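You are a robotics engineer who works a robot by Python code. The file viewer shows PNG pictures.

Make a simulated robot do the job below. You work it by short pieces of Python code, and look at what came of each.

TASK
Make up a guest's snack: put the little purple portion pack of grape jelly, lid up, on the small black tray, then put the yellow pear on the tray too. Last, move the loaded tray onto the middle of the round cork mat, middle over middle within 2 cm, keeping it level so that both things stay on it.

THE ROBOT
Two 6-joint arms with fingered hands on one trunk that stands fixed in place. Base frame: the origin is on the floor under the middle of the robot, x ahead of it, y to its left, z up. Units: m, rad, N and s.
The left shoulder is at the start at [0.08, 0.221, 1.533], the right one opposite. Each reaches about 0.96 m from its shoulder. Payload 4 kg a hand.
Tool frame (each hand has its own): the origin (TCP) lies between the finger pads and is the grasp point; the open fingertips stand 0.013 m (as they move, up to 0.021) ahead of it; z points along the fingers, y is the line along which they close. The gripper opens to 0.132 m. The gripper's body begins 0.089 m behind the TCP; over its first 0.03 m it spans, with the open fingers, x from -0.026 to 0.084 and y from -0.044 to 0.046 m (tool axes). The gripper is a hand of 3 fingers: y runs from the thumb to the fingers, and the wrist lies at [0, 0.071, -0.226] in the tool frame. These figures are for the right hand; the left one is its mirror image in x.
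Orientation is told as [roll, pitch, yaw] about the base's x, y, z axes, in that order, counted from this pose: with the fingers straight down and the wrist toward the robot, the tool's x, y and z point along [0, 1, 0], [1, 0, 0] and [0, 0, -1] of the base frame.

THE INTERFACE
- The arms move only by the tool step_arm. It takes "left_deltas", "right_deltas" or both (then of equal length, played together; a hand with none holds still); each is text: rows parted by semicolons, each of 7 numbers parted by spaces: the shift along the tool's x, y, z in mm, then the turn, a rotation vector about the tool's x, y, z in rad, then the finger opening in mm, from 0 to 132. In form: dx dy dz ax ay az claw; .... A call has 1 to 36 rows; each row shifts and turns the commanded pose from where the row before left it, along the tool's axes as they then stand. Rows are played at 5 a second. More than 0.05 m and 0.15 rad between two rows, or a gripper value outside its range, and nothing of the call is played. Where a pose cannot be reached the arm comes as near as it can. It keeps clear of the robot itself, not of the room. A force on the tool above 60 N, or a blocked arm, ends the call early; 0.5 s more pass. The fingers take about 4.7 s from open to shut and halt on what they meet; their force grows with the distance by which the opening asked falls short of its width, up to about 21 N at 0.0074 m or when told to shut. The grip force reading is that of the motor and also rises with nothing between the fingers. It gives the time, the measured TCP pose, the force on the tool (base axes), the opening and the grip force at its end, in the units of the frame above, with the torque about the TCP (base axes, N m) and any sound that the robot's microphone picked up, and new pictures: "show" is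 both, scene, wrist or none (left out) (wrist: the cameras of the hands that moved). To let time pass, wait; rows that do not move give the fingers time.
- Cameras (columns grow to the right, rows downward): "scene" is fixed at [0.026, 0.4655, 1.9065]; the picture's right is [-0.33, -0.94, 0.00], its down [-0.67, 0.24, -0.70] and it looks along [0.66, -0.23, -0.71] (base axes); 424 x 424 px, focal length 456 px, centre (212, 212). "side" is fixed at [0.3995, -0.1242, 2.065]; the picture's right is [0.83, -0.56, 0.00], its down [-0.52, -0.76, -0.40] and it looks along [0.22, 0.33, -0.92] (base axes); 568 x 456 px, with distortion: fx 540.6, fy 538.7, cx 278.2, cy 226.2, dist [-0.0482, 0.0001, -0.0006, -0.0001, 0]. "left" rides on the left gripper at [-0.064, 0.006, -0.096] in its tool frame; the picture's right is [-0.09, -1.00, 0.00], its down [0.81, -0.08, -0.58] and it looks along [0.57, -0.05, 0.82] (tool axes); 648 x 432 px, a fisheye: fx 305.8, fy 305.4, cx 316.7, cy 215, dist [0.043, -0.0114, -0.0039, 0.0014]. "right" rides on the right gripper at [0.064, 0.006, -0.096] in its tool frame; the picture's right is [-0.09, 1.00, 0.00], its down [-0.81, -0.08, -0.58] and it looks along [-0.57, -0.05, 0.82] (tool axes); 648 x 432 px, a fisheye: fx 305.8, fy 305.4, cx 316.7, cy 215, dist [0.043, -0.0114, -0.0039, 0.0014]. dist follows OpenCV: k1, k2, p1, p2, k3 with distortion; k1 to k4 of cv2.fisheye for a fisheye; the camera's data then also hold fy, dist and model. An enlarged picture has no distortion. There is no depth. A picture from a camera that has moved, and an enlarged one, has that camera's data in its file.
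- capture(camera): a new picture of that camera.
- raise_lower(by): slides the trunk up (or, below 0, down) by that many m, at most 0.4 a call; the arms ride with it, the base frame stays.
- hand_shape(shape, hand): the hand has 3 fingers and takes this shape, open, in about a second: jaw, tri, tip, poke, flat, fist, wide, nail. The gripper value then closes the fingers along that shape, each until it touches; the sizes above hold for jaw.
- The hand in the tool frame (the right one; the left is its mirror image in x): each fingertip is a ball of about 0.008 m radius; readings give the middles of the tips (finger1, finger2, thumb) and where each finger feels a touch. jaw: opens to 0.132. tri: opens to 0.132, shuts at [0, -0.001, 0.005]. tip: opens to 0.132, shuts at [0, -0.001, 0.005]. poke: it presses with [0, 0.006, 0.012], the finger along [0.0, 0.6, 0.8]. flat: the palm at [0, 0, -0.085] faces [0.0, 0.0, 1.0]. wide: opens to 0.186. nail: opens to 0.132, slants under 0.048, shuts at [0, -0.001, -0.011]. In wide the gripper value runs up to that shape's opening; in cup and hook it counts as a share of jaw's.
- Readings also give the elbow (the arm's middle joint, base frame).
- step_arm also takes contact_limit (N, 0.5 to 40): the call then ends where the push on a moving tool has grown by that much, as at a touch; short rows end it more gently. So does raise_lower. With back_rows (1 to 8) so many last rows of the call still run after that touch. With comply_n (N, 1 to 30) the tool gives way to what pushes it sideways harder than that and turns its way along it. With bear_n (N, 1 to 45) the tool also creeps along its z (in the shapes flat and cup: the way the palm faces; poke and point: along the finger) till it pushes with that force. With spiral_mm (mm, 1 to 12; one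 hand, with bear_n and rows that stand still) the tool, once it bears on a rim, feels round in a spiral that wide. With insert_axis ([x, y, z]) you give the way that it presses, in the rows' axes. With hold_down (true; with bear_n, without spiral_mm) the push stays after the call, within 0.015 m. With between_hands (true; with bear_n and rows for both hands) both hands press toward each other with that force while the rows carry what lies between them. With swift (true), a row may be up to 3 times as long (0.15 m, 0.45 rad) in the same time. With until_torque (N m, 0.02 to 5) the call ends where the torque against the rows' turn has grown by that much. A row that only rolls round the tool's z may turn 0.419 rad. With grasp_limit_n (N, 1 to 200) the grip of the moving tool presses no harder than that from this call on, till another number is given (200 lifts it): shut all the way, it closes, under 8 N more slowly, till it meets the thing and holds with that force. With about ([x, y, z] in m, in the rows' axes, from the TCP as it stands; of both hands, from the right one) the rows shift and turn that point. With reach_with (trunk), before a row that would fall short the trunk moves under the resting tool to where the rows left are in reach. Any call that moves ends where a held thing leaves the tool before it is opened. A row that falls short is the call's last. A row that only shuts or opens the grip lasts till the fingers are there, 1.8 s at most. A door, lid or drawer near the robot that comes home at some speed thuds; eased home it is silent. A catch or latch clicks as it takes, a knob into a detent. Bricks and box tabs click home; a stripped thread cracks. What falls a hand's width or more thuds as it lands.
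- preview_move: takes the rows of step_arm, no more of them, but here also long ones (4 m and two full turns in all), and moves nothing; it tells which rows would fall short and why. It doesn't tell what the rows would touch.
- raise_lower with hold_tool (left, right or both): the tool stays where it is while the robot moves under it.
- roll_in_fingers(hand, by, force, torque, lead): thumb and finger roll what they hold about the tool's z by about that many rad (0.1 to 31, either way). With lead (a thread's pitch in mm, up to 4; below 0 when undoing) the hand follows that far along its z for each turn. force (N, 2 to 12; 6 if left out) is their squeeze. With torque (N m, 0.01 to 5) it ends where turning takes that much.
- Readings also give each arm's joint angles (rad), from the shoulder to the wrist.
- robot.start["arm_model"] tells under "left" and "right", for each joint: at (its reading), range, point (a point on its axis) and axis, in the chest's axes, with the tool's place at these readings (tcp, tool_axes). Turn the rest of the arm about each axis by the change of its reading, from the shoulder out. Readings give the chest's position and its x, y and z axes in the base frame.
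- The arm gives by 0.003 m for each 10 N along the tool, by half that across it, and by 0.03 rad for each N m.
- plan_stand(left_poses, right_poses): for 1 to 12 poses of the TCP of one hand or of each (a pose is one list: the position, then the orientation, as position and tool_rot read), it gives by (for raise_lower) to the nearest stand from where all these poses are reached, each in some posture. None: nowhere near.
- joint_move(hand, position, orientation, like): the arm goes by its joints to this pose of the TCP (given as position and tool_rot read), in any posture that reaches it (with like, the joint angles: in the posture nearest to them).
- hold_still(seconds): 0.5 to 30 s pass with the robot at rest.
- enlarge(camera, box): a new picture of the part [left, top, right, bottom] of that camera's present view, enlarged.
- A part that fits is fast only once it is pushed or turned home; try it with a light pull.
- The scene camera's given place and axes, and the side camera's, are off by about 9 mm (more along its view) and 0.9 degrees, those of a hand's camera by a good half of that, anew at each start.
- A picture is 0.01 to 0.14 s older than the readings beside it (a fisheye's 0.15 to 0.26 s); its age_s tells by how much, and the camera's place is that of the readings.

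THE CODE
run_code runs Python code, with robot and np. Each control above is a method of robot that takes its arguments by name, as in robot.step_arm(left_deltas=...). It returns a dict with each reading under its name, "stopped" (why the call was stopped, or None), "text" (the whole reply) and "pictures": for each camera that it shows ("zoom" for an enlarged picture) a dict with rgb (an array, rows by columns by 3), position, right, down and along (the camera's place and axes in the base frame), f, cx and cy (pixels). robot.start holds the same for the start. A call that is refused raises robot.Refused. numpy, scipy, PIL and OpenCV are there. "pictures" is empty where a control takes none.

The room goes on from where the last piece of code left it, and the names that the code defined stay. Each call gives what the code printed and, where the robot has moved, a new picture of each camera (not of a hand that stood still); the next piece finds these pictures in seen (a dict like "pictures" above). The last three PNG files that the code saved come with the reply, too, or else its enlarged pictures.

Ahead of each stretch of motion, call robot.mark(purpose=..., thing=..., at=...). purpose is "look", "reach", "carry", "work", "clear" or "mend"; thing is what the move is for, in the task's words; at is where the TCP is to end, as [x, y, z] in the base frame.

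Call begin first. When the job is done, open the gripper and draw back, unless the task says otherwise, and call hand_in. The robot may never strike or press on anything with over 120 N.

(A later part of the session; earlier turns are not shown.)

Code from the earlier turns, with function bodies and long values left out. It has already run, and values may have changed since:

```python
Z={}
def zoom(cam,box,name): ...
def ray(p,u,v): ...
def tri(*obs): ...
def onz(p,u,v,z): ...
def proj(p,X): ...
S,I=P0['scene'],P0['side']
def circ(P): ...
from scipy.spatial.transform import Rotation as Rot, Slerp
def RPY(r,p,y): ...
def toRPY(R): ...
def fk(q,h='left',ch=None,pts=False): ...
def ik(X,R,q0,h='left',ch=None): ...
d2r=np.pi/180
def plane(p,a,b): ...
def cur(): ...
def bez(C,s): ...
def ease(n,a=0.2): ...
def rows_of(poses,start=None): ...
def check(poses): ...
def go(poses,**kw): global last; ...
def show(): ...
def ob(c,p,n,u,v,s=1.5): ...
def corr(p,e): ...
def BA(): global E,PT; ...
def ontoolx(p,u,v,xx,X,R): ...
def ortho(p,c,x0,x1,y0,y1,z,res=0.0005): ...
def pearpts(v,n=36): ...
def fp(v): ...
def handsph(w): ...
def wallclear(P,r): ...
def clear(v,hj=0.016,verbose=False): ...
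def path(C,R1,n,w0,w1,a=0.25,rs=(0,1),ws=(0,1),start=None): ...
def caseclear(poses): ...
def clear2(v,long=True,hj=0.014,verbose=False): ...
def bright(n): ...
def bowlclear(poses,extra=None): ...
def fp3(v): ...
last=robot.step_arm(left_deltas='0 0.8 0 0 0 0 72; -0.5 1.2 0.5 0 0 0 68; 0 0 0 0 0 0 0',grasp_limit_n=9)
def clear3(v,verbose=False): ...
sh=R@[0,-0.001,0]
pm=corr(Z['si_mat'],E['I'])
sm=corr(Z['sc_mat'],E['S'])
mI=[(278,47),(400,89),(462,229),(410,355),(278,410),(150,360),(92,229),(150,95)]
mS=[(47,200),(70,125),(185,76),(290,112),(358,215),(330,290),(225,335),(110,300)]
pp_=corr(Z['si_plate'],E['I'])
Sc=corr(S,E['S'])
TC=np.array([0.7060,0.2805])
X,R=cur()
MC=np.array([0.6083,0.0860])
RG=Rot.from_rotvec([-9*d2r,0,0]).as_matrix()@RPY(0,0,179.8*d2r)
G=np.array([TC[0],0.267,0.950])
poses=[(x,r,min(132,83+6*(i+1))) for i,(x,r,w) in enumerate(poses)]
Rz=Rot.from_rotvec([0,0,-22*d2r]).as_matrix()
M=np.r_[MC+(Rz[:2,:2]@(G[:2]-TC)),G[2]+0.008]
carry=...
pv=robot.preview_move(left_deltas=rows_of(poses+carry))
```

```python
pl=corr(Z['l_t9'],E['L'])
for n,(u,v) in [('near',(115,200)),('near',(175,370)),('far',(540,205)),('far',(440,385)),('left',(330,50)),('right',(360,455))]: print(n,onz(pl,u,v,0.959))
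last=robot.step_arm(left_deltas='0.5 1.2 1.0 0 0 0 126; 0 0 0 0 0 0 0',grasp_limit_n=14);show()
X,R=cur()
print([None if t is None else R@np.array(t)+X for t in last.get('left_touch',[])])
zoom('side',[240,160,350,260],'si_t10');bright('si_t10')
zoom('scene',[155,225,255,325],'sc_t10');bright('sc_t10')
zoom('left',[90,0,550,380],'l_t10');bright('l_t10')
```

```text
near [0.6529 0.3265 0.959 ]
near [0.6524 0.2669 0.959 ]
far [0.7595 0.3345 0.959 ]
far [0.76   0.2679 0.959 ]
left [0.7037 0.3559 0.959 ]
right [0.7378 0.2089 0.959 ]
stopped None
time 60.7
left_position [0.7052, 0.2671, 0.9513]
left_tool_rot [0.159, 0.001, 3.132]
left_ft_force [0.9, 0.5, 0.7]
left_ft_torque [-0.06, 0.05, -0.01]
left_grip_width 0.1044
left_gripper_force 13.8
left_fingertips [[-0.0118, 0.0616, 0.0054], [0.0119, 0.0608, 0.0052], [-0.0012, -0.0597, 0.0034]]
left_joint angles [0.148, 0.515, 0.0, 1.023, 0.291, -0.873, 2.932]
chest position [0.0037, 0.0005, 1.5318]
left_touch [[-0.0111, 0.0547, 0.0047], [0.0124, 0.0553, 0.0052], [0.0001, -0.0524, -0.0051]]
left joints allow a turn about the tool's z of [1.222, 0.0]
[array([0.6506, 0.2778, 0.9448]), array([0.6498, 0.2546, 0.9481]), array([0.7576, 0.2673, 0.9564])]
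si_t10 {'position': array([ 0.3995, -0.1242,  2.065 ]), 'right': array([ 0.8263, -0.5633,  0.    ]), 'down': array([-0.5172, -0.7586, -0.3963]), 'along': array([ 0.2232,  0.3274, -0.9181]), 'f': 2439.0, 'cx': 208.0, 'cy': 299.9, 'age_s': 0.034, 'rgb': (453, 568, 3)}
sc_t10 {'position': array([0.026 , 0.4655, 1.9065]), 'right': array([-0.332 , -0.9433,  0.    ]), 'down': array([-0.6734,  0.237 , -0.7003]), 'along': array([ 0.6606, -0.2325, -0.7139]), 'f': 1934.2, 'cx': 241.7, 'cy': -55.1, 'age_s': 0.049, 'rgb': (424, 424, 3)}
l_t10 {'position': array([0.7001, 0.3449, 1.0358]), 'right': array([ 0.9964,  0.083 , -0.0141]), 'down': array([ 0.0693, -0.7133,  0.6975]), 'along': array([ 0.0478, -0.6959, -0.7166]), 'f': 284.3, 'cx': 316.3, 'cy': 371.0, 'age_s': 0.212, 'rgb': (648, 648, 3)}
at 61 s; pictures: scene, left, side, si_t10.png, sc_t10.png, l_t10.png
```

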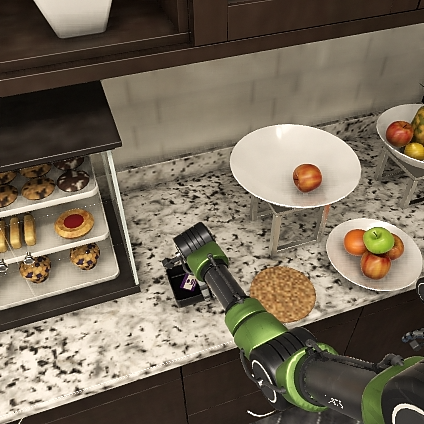

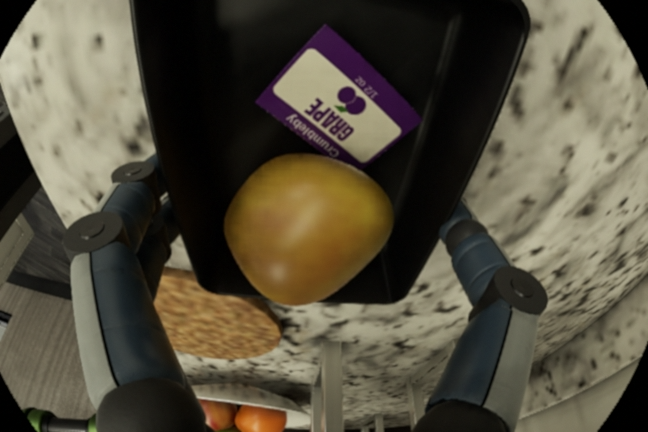

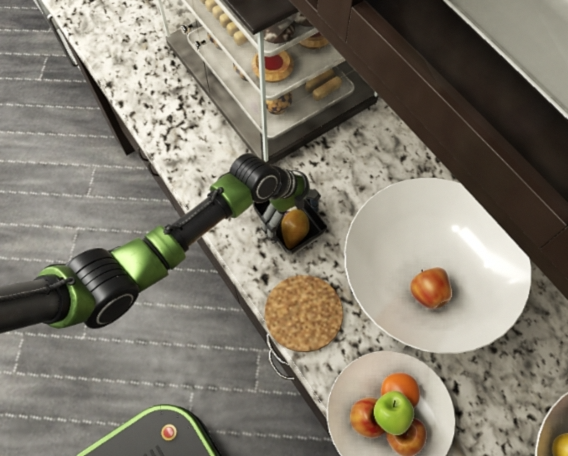

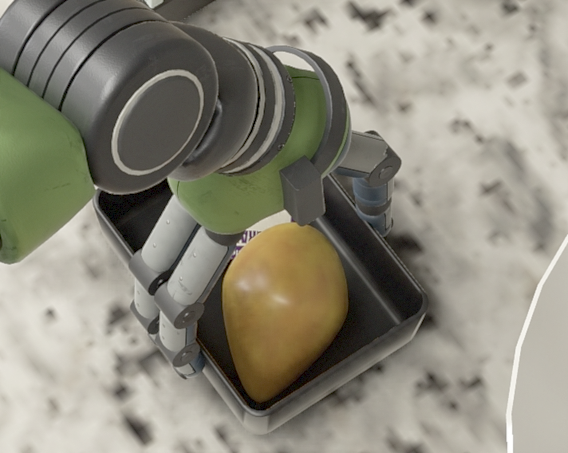

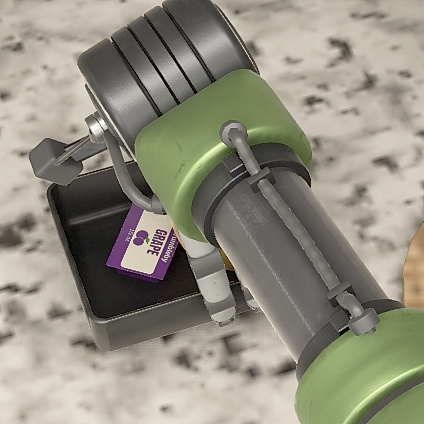

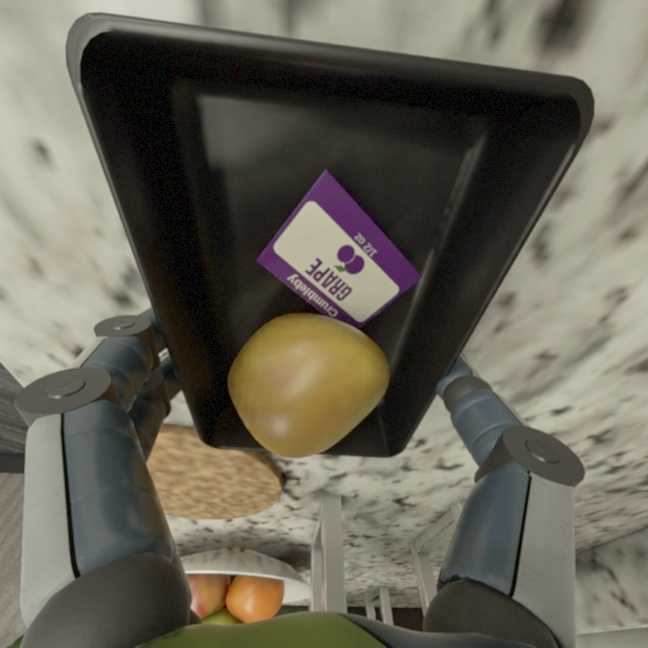

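```python
Xt,Rt=cur();TC=np.array([0.7058,0.2808])
M=np.r_[MC+(Rz[:2,:2]@(Xt[:2]-TC)),Xt[2]+0.008];print(M)
robot.mark(purpose='carry',thing='loaded small black tray',at=M.tolist())
go([(Xt+[0,0,z],Rt,0) for z in(0.002,0.007,0.013,0.018,0.020)])
print(last.get('left_touch'))
zoom('side',[240,160,350,260],'si_t11');bright('si_t11')
zoom('scene',[155,225,255,325],'sc_t11');bright('sc_t11')
zoom('left',[90,0,550,380],'l_t11');bright('l_t11')
```

```text
[0.6026 0.0735 0.9593]
stopped None
time 62.0
left_position [0.7061, 0.2671, 0.9696]
left_tool_rot [0.159, 0.004, 3.134]
left_ft_force [-0.1, -0.2, -3.1]
left_ft_torque [0.0, 0.0, -0.02]
left_grip_width 0.1043
left_gripper_force 14.2
left_fingertips [[-0.0118, 0.0616, 0.0054], [0.0119, 0.0608, 0.0052], [-0.0012, -0.0597, 0.0034]]
left_joint angles [0.148, 0.504, 0.0, 1.096, 0.279, -0.929, 2.955]
chest position [0.0039, 0.0006, 1.5318]
left_touch [[-0.0108, 0.0543, 0.0054], [0.012, 0.055, 0.0045], [0.0003, -0.0535, -0.0052]]
left joints allow a turn about the tool's z of [1.396, 0.0]
[[-0.0108, 0.0543, 0.0054], [0.012, 0.055, 0.0045], [0.0003, -0.0535, -0.0052]]
si_t11 {'position': array([ 0.3995, -0.1242,  2.065 ]), 'right': array([ 0.8263, -0.5633,  0.    ]), 'down': array([-0.5172, -0.7586, -0.3963]), 'along': array([ 0.2232,  0.3274, -0.9181]), 'f': 2439.0, 'cx': 208.0, 'cy': 299.9, 'age_s': 0.049, 'rgb': (453, 568, 3)}
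sc_t11 {'position': array([0.026 , 0.4655, 1.9065]), 'right': array([-0.332 , -0.9433,  0.    ]), 'down': array([-0.6734,  0.237 , -0.7003]), 'along': array([ 0.6606, -0.2325, -0.7139]), 'f': 1934.2, 'cx': 241.7, 'cy': -55.1, 'age_s': 0.031, 'rgb': (424, 424, 3)}
l_t11 {'position': array([0.6996, 0.344 , 1.0538]), 'right': array([ 0.9964,  0.0839, -0.0105]), 'down': array([ 0.0674, -0.7132,  0.6978]), 'along': array([ 0.051 , -0.696 , -0.7163]), 'f': 284.3, 'cx': 316.3, 'cy': 371.0, 'age_s': 0.194, 'rgb': (648, 648, 3)}
at 62 s; pictures: scene, left, side, si_t11.png, sc_t11.png, l_t11.png
```

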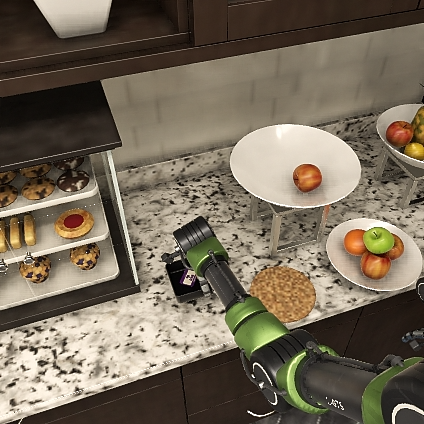

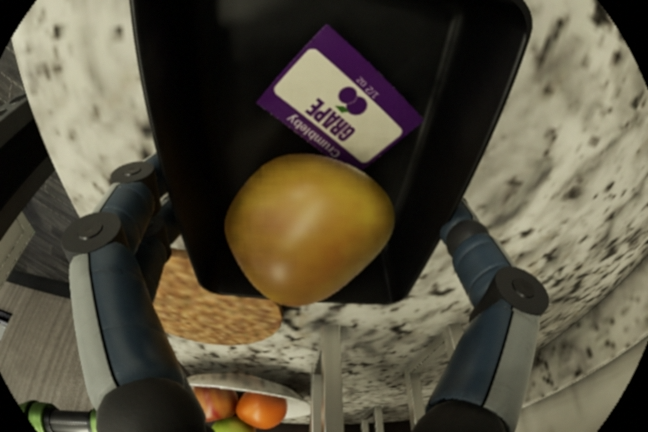

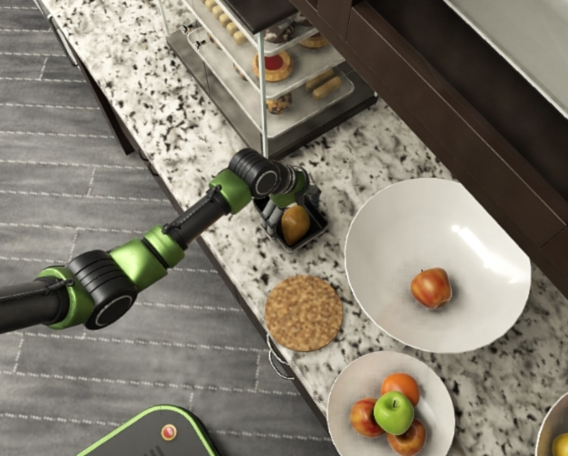

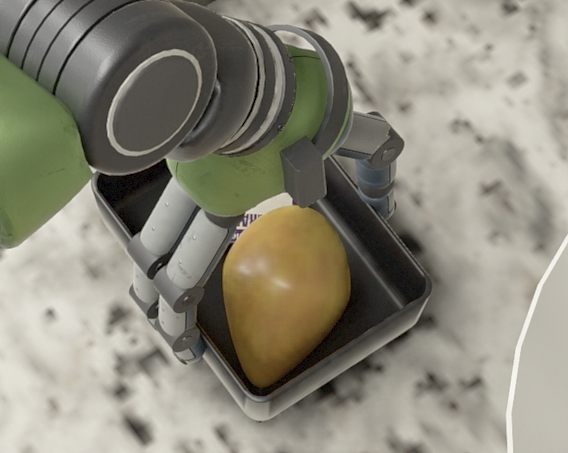

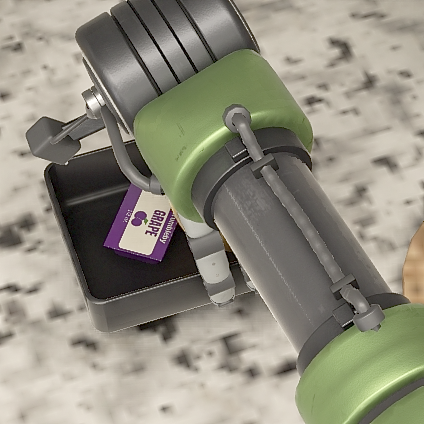

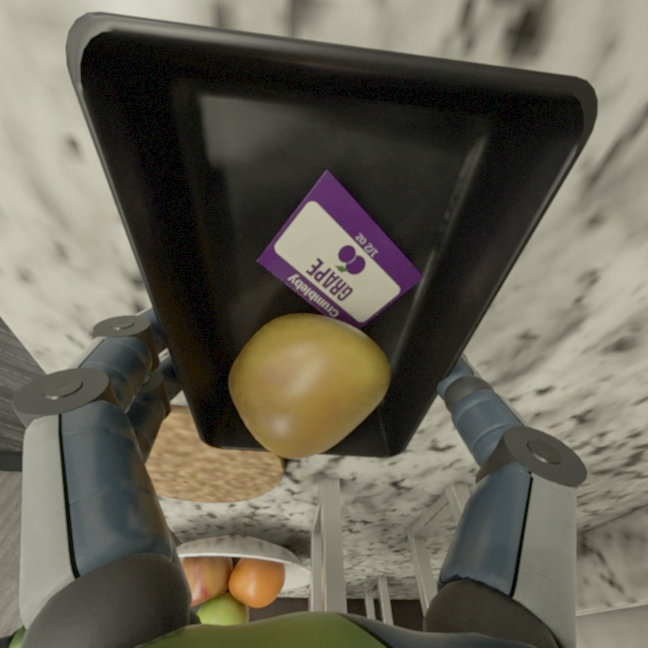

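```python
X,R=cur()
poses=path([X+[-0.004,-0.008,0.012],X+[-0.04,-0.06,0.016],M+[0.012,0.04,0.028],M+[0,0,0.024],M+[0,0,0.010]],Rz@R,19,0,0,a=0.4,rs=(0,0.92))
pv=robot.preview_move(left_deltas=rows_of(poses));print(pv['text'],bowlclear(poses))
if 'would fall short' not in pv['text']:
    go(poses);print(last.get('left_touch'))
    if last['stopped'] is None:
        X,R=cur()
        zs=np.arange(X[2]-0.002,0.950,-0.002)
        go([(np.r_[X[:2]+(M[:2]-X[:2])*min(1,(i+1)/2),z],R,0) for i,z in enumerate(zs)],contact_limit=3.5)
    zoom('side',[250,250,365,365],'si_t12');bright('si_t12')
    zoom('scene',[230,235,335,340],'sc_t12');bright('sc_t12')
    zoom('left',[90,0,550,380],'l_t12');bright('l_t12')
```

```text
every row is in reach
left fingertips at the last pose, as now bent (base frame): [[0.55, 0.106, 0.964], [0.541, 0.084, 0.968], [0.656, 0.05, 0.967]] 0.051627832488247996
stopped None
time 66.2
left_position [0.6027, 0.0727, 0.9702]
left_tool_rot [0.164, 0.001, 2.755]
left_ft_force [-0.8, 0.1, -1.8]
left_ft_torque [0.04, -0.05, 0.02]
left_grip_width 0.1043
left_gripper_force 14.2
left_fingertips [[-0.0118, 0.0616, 0.0054], [0.0119, 0.0608, 0.0052], [-0.0012, -0.0597, 0.0034]]
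left_joint angles [-0.183, 0.258, 0.0, 1.466, 0.29, -1.066, 2.946]
chest position [0.003, -0.0007, 1.5332]
left_touch [[-0.0109, 0.0547, 0.0052], [0.0117, 0.0535, 0.0046], [0.0002, -0.0535, -0.0041]]
left joints allow a turn about the tool's z of [2.094, 0.0]
[[-0.0109, 0.0547, 0.0052], [0.0117, 0.0535, 0.0046], [0.0002, -0.0535, -0.0041]]
stopped stopped in row 8 (left hand): the force on the tool changed by as much as was asked; the commanded pose now lies on the row's line, as far along as the tool got
time 68.3
left_position [0.6031, 0.0734, 0.9608]
left_tool_rot [0.164, -0.001, 2.755]
left_ft_force [-1.3, 0.1, -1.3]
left_ft_torque [0.02, 0.0, -0.01]
left_grip_width 0.1038
left_gripper_force 13.9
left_fingertips [[-0.0118, 0.0616, 0.0054], [0.0119, 0.0608, 0.0052], [-0.0012, -0.0597, 0.0034]]
left_joint angles [-0.182, 0.26, 0.0, 1.435, 0.297, -1.038, 2.934]
chest position [0.0027, -0.0008, 1.5332]
left_touch [[-0.0116, 0.0549, 0.0048], [0.0123, 0.0554, 0.0048], [0.0002, -0.0528, -0.0047]]
left joints allow a turn about the tool's z of [2.269, 0.0]
stopped in row 8 (left hand) the force on the tool changed by as much as was asked; the commanded pose now lies on the row's line, as far along as the tool got
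si_t12 {'position': array([ 0.3995, -0.1242,  2.065 ]), 'right': array([ 0.8263, -0.5633,  0.    ]), 'down': array([-0.5172, -0.7586, -0.3963]), 'along': array([ 0.2232,  0.3274, -0.9181]), 'f': 2110.8, 'cx': 168.8, 'cy': -93.5, 'age_s': 0.032, 'rgb': (453, 568, 3)}
sc_t12 {'position': array([0.026 , 0.4655, 1.9065]), 'right': array([-0.332 , -0.9433,  0.    ]), 'down': array([-0.6734,  0.237 , -0.7003]), 'along': array([ 0.6606, -0.2325, -0.7139]), 'f': 1842.1, 'cx': -72.7, 'cy': -92.9, 'age_s': 0.047, 'rgb': (424, 424, 3)}
l_t12 {'position': array([0.628 , 0.1486, 1.0452]), 'right': array([ 0.9569, -0.2901, -0.0157]), 'down': array([-0.1968, -0.6869,  0.6996]), 'along': array([-0.2138, -0.6663, -0.7143]), 'f': 284.3, 'cx': 316.3, 'cy': 371.0, 'age_s': 0.211, 'rgb': (648, 648, 3)}
at 68 s; pictures: scene, left, side, si_t12.png, sc_t12.png, l_t12.png
```

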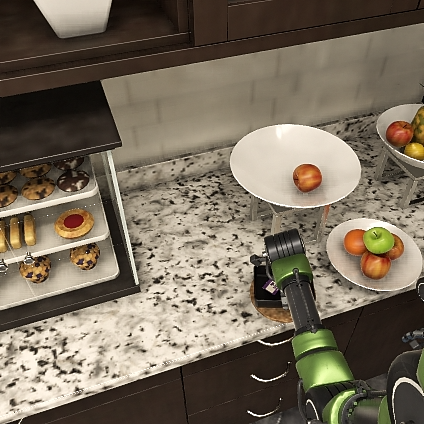

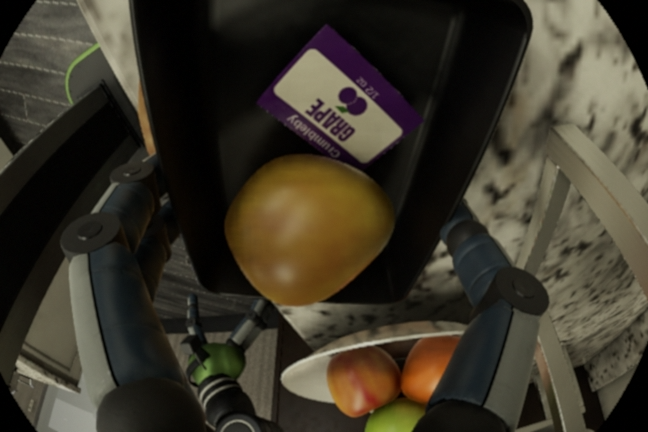

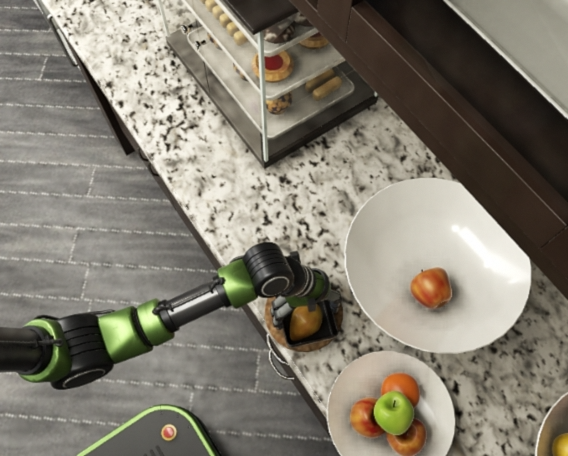

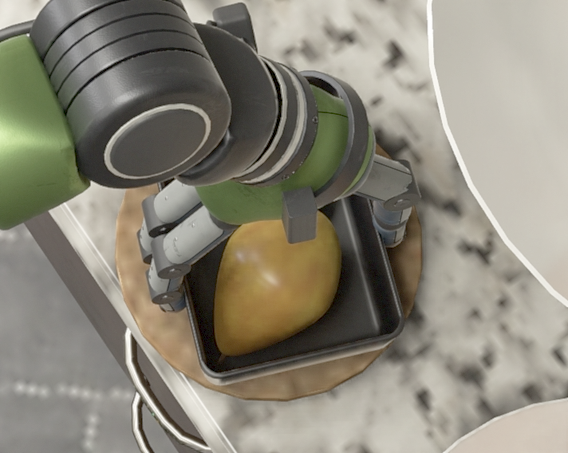

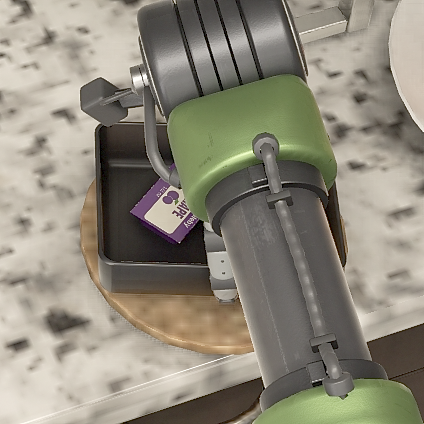

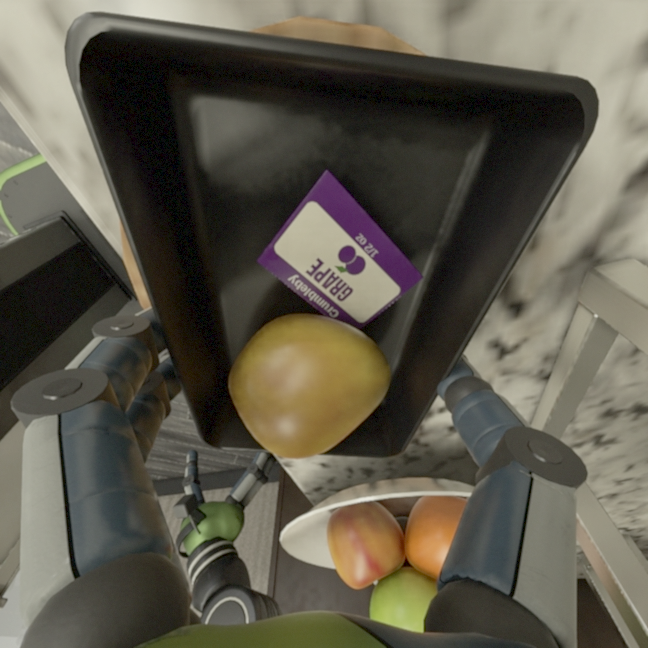

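```python
a,b=corr(Z['si_t12'],E['I']),corr(Z['sc_t12'],E['S'])
c=np.array([onz(b,97,124,0.967),onz(a,401,337,0.967),onz(a,209,376,0.967),onz(b,102,260,0.967)]);off=c.mean(0)[:2]-MC;print(c,off)
X,R=cur();Xe=np.array([0.53,0.24,1.07])
X1=X+[0,0,-0.0012]
out=[(X1,R,0),(X1,R,128)]+path([X+[0,0,0.06],X+[-0.005,0.01,0.10],Xe+[0.03,-0.08,0],Xe],R,13,128,132,a=0.35,start=(X1,R))
pv=robot.preview_move(left_deltas=rows_of(out));print(pv['text'],bowlclear(out))
if np.linalg.norm(off)<0.008 and 'would fall short' not in pv['text'] and bowlclear(out)>0.02:
    robot.mark(purpose='clear',thing='loaded small black tray',at=Xe.tolist())
    go(out)
    zoom('side',[250,250,365,365],'si_f');bright('si_f')
    zoom('scene',[230,235,335,340],'sc_f');bright('sc_f')
    zoom('side',[375,220,475,320],'si_apple')
```

```text
[[ 0.6855  0.1354  0.967 ]
 [ 0.629  -0.001   0.967 ]
 [ 0.5348  0.0389  0.967 ]
 [ 0.5888  0.1727  0.967 ]] [0.0012 0.0005]
every row is in reach
left fingertips at the last pose, as now bent (base frame): [[0.477, 0.274, 1.062], [0.468, 0.252, 1.066], [0.583, 0.218, 1.065]] 0.0368635395067423
stopped None
time 72.5
left_position [0.5288, 0.2396, 1.069]
left_tool_rot [0.166, 0.001, 2.755]
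left_ft_force [0.5, -0.3, -0.2]
left_ft_torque [-0.02, 0.04, 0.01]
left_grip_width 0.1318
left_gripper_force 0.0
left_fingertips [[-0.0127, 0.0746, 0.0043], [0.012, 0.0741, 0.0046], [0.0005, -0.075, 0.0039]]
left_joint angles [0.201, 0.12, 0.0, 1.943, 0.48, -1.515, 2.726]
chest position [0.0031, 0.0013, 1.5327]
left joints allow a turn about the tool's z of [1.047, -0.175]
si_f {'position': array([ 0.3995, -0.1242,  2.065 ]), 'right': array([ 0.8263, -0.5633,  0.    ]), 'down': array([-0.5172, -0.7586, -0.3963]), 'along': array([ 0.2232,  0.3274, -0.9181]), 'f': 2110.8, 'cx': 168.8, 'cy': -93.5, 'age_s': 0.037, 'rgb': (453, 568, 3)}
sc_f {'position': array([0.026 , 0.4655, 1.9065]), 'right': array([-0.332 , -0.9433,  0.    ]), 'down': array([-0.6734,  0.237 , -0.7003]), 'along': array([ 0.6606, -0.2325, -0.7139]), 'f': 1842.1, 'cx': -72.7, 'cy': -92.9, 'age_s': 0.019, 'rgb': (424, 424, 3)}
si_apple {'position': array([ 0.3995, -0.1242,  2.065 ]), 'right': array([ 0.8263, -0.5633,  0.    ]), 'down': array([-0.5172, -0.7586, -0.3963]), 'along': array([ 0.2232,  0.3274, -0.9181]), 'f': 2420.8, 'cx': -377.5, 'cy': 27.7, 'age_s': 0.037, 'rgb': (453, 568, 3)}
at 73 s; pictures: scene, left, side, si_f.png, sc_f.png, si_apple.png
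```

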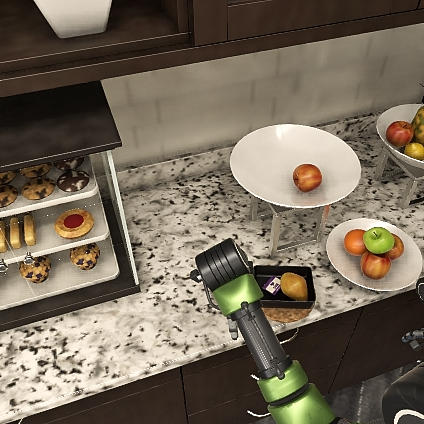

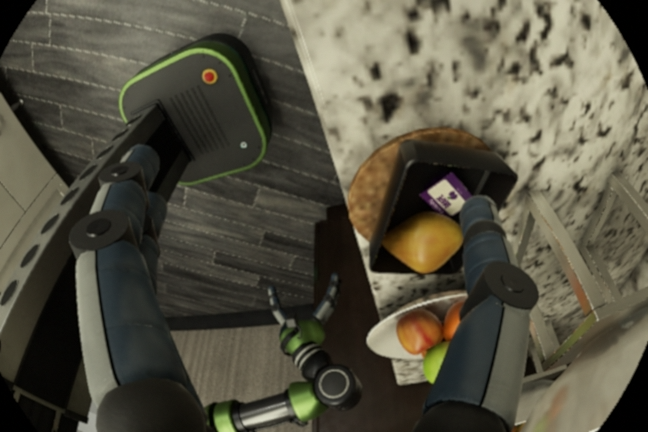

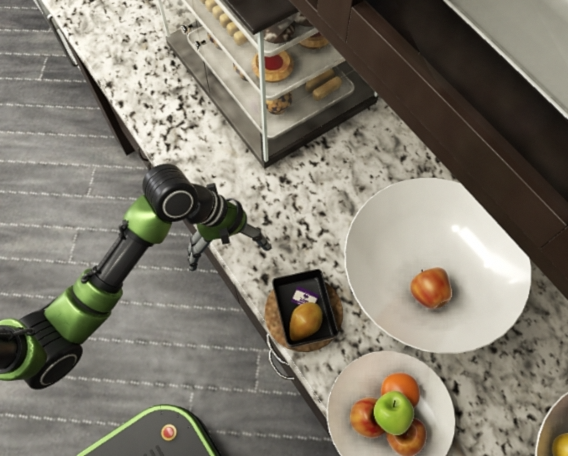

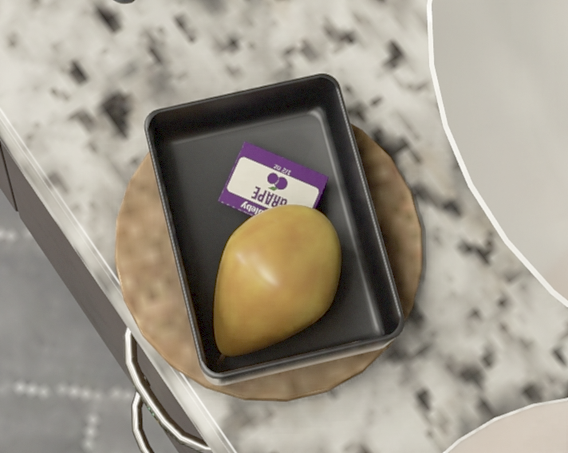

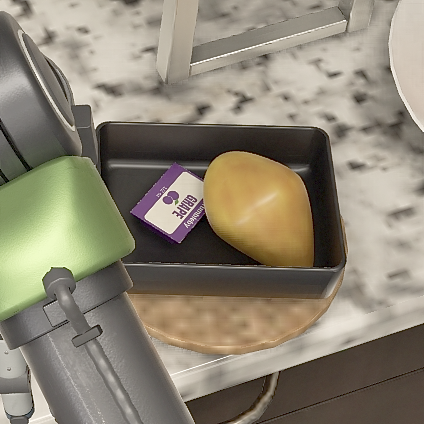

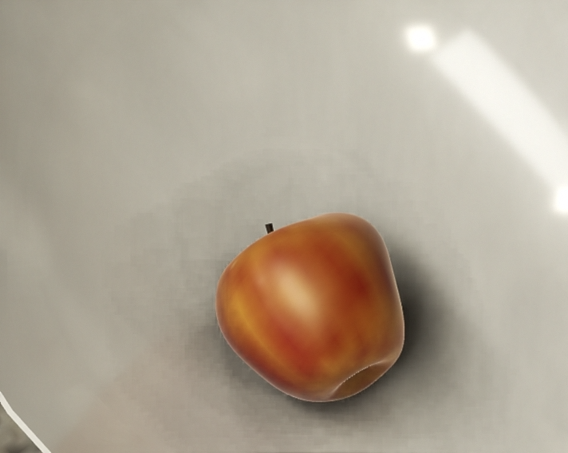

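```python
a=corr(Z['si_f'],E['I'])
c=np.array([onz(a,*q,0.968) for q in [(333,75),(401,335),(208,376),(146,114)]])
m=circ(np.array([onz(a,*q,0.928) for q in [(116,250),(128,185),(165,358),(270,400),(350,380),(423,250),(400,172)]]))
print('tray',c.mean(0),'mat',m,'offset mm',1000*np.linalg.norm(c.mean(0)[:2]-m[0]))
b=corr(Z['sc_f'],E['S'])
for p,q in [((176,161),(327,177)),((130,211),(245,142)),((180,243),(218,202))]: print('lid corner',tri((b,*p),(a,*q)))
```

```text
tray [0.6088 0.0871 0.968 ] mat (array([0.6078, 0.085 ]), np.float64(0.08457579254462684), np.float64(0.0002426489350850073)) offset mm 2.3186714809713003
lid corner (array([0.6514, 0.0936, 0.9518]), [0.0001, 0.0001])
lid corner (array([0.6268, 0.136 , 0.9491]), [0.0005, 0.0005])
lid corner (array([0.5949, 0.1163, 0.9489]), [0.0002, 0.0002])
at 73 s; pictures: none, as the robot has not moved
```

```python
for p,q in [((98,124),(333,75)),((326,129),(401,335)),((344,266),(208,376))]: print('rim corner',tri((b,*p),(a,*q)))
zoom('side',[280,275,335,330],'si_f2');bright('si_f2')
zoom('scene',[255,262,305,312],'sc_f2');bright('sc_f2')
zoom('left',[370,140,520,290],'l_f2');bright('l_f2')
```

```text
rim corner (array([0.6843, 0.1352, 0.9682]), [0.0001, 0.0001])
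rim corner (array([ 0.6295, -0.0001,  0.971 ]), [0.0008, 0.0008])
rim corner (array([0.5339, 0.0386, 0.9714]), [0.0002, 0.0002])
si_f2 {'position': array([ 0.3995, -0.1242,  2.065 ]), 'right': array([ 0.8263, -0.5633,  0.    ]), 'down': array([-0.5172, -0.7586, -0.3963]), 'along': array([ 0.2232,  0.3274, -0.9181]), 'f': 4419.8, 'cx': 43.9, 'cy': -401.1, 'age_s': 0.037, 'rgb': (453, 568, 3)}
sc_f2 {'position': array([0.026 , 0.4655, 1.9065]), 'right': array([-0.332 , -0.9433,  0.    ]), 'down': array([-0.6734,  0.237 , -0.7003]), 'along': array([ 0.6606, -0.2325, -0.7139]), 'f': 3868.4, 'cx': -364.6, 'cy': -424.0, 'age_s': 0.019, 'rgb': (424, 424, 3)}
l_f2 {'position': array([0.5524, 0.3154, 1.1533]), 'right': array([ 0.9575, -0.288 , -0.0148]), 'down': array([-0.1953, -0.6852,  0.7017]), 'along': array([-0.2123, -0.669 , -0.7123]), 'f': 1065.7, 'cx': -187.7, 'cy': 323.8, 'age_s': 0.216, 'rgb': (648, 648, 3)}
at 73 s; pictures: si_f2.png, sc_f2.png, l_f2.png
```

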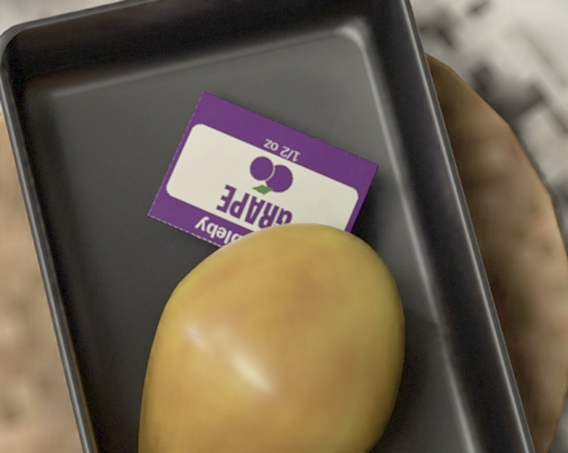

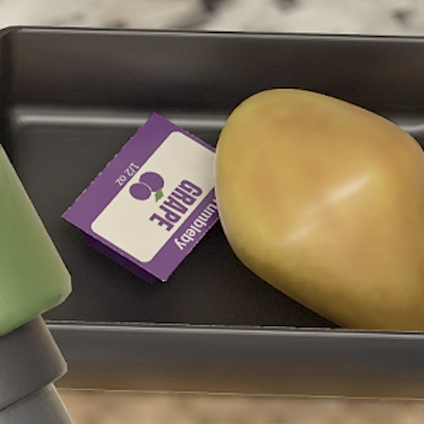

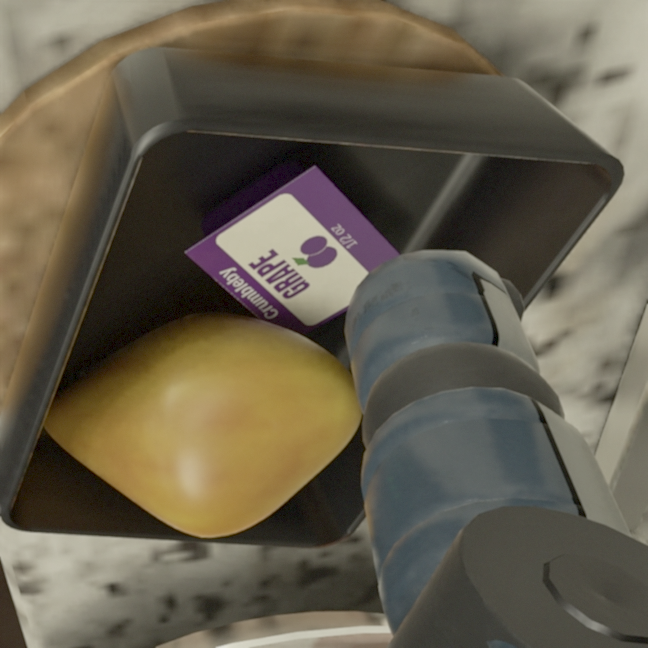

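Request:
hand_in()

```text
Handed in.
```

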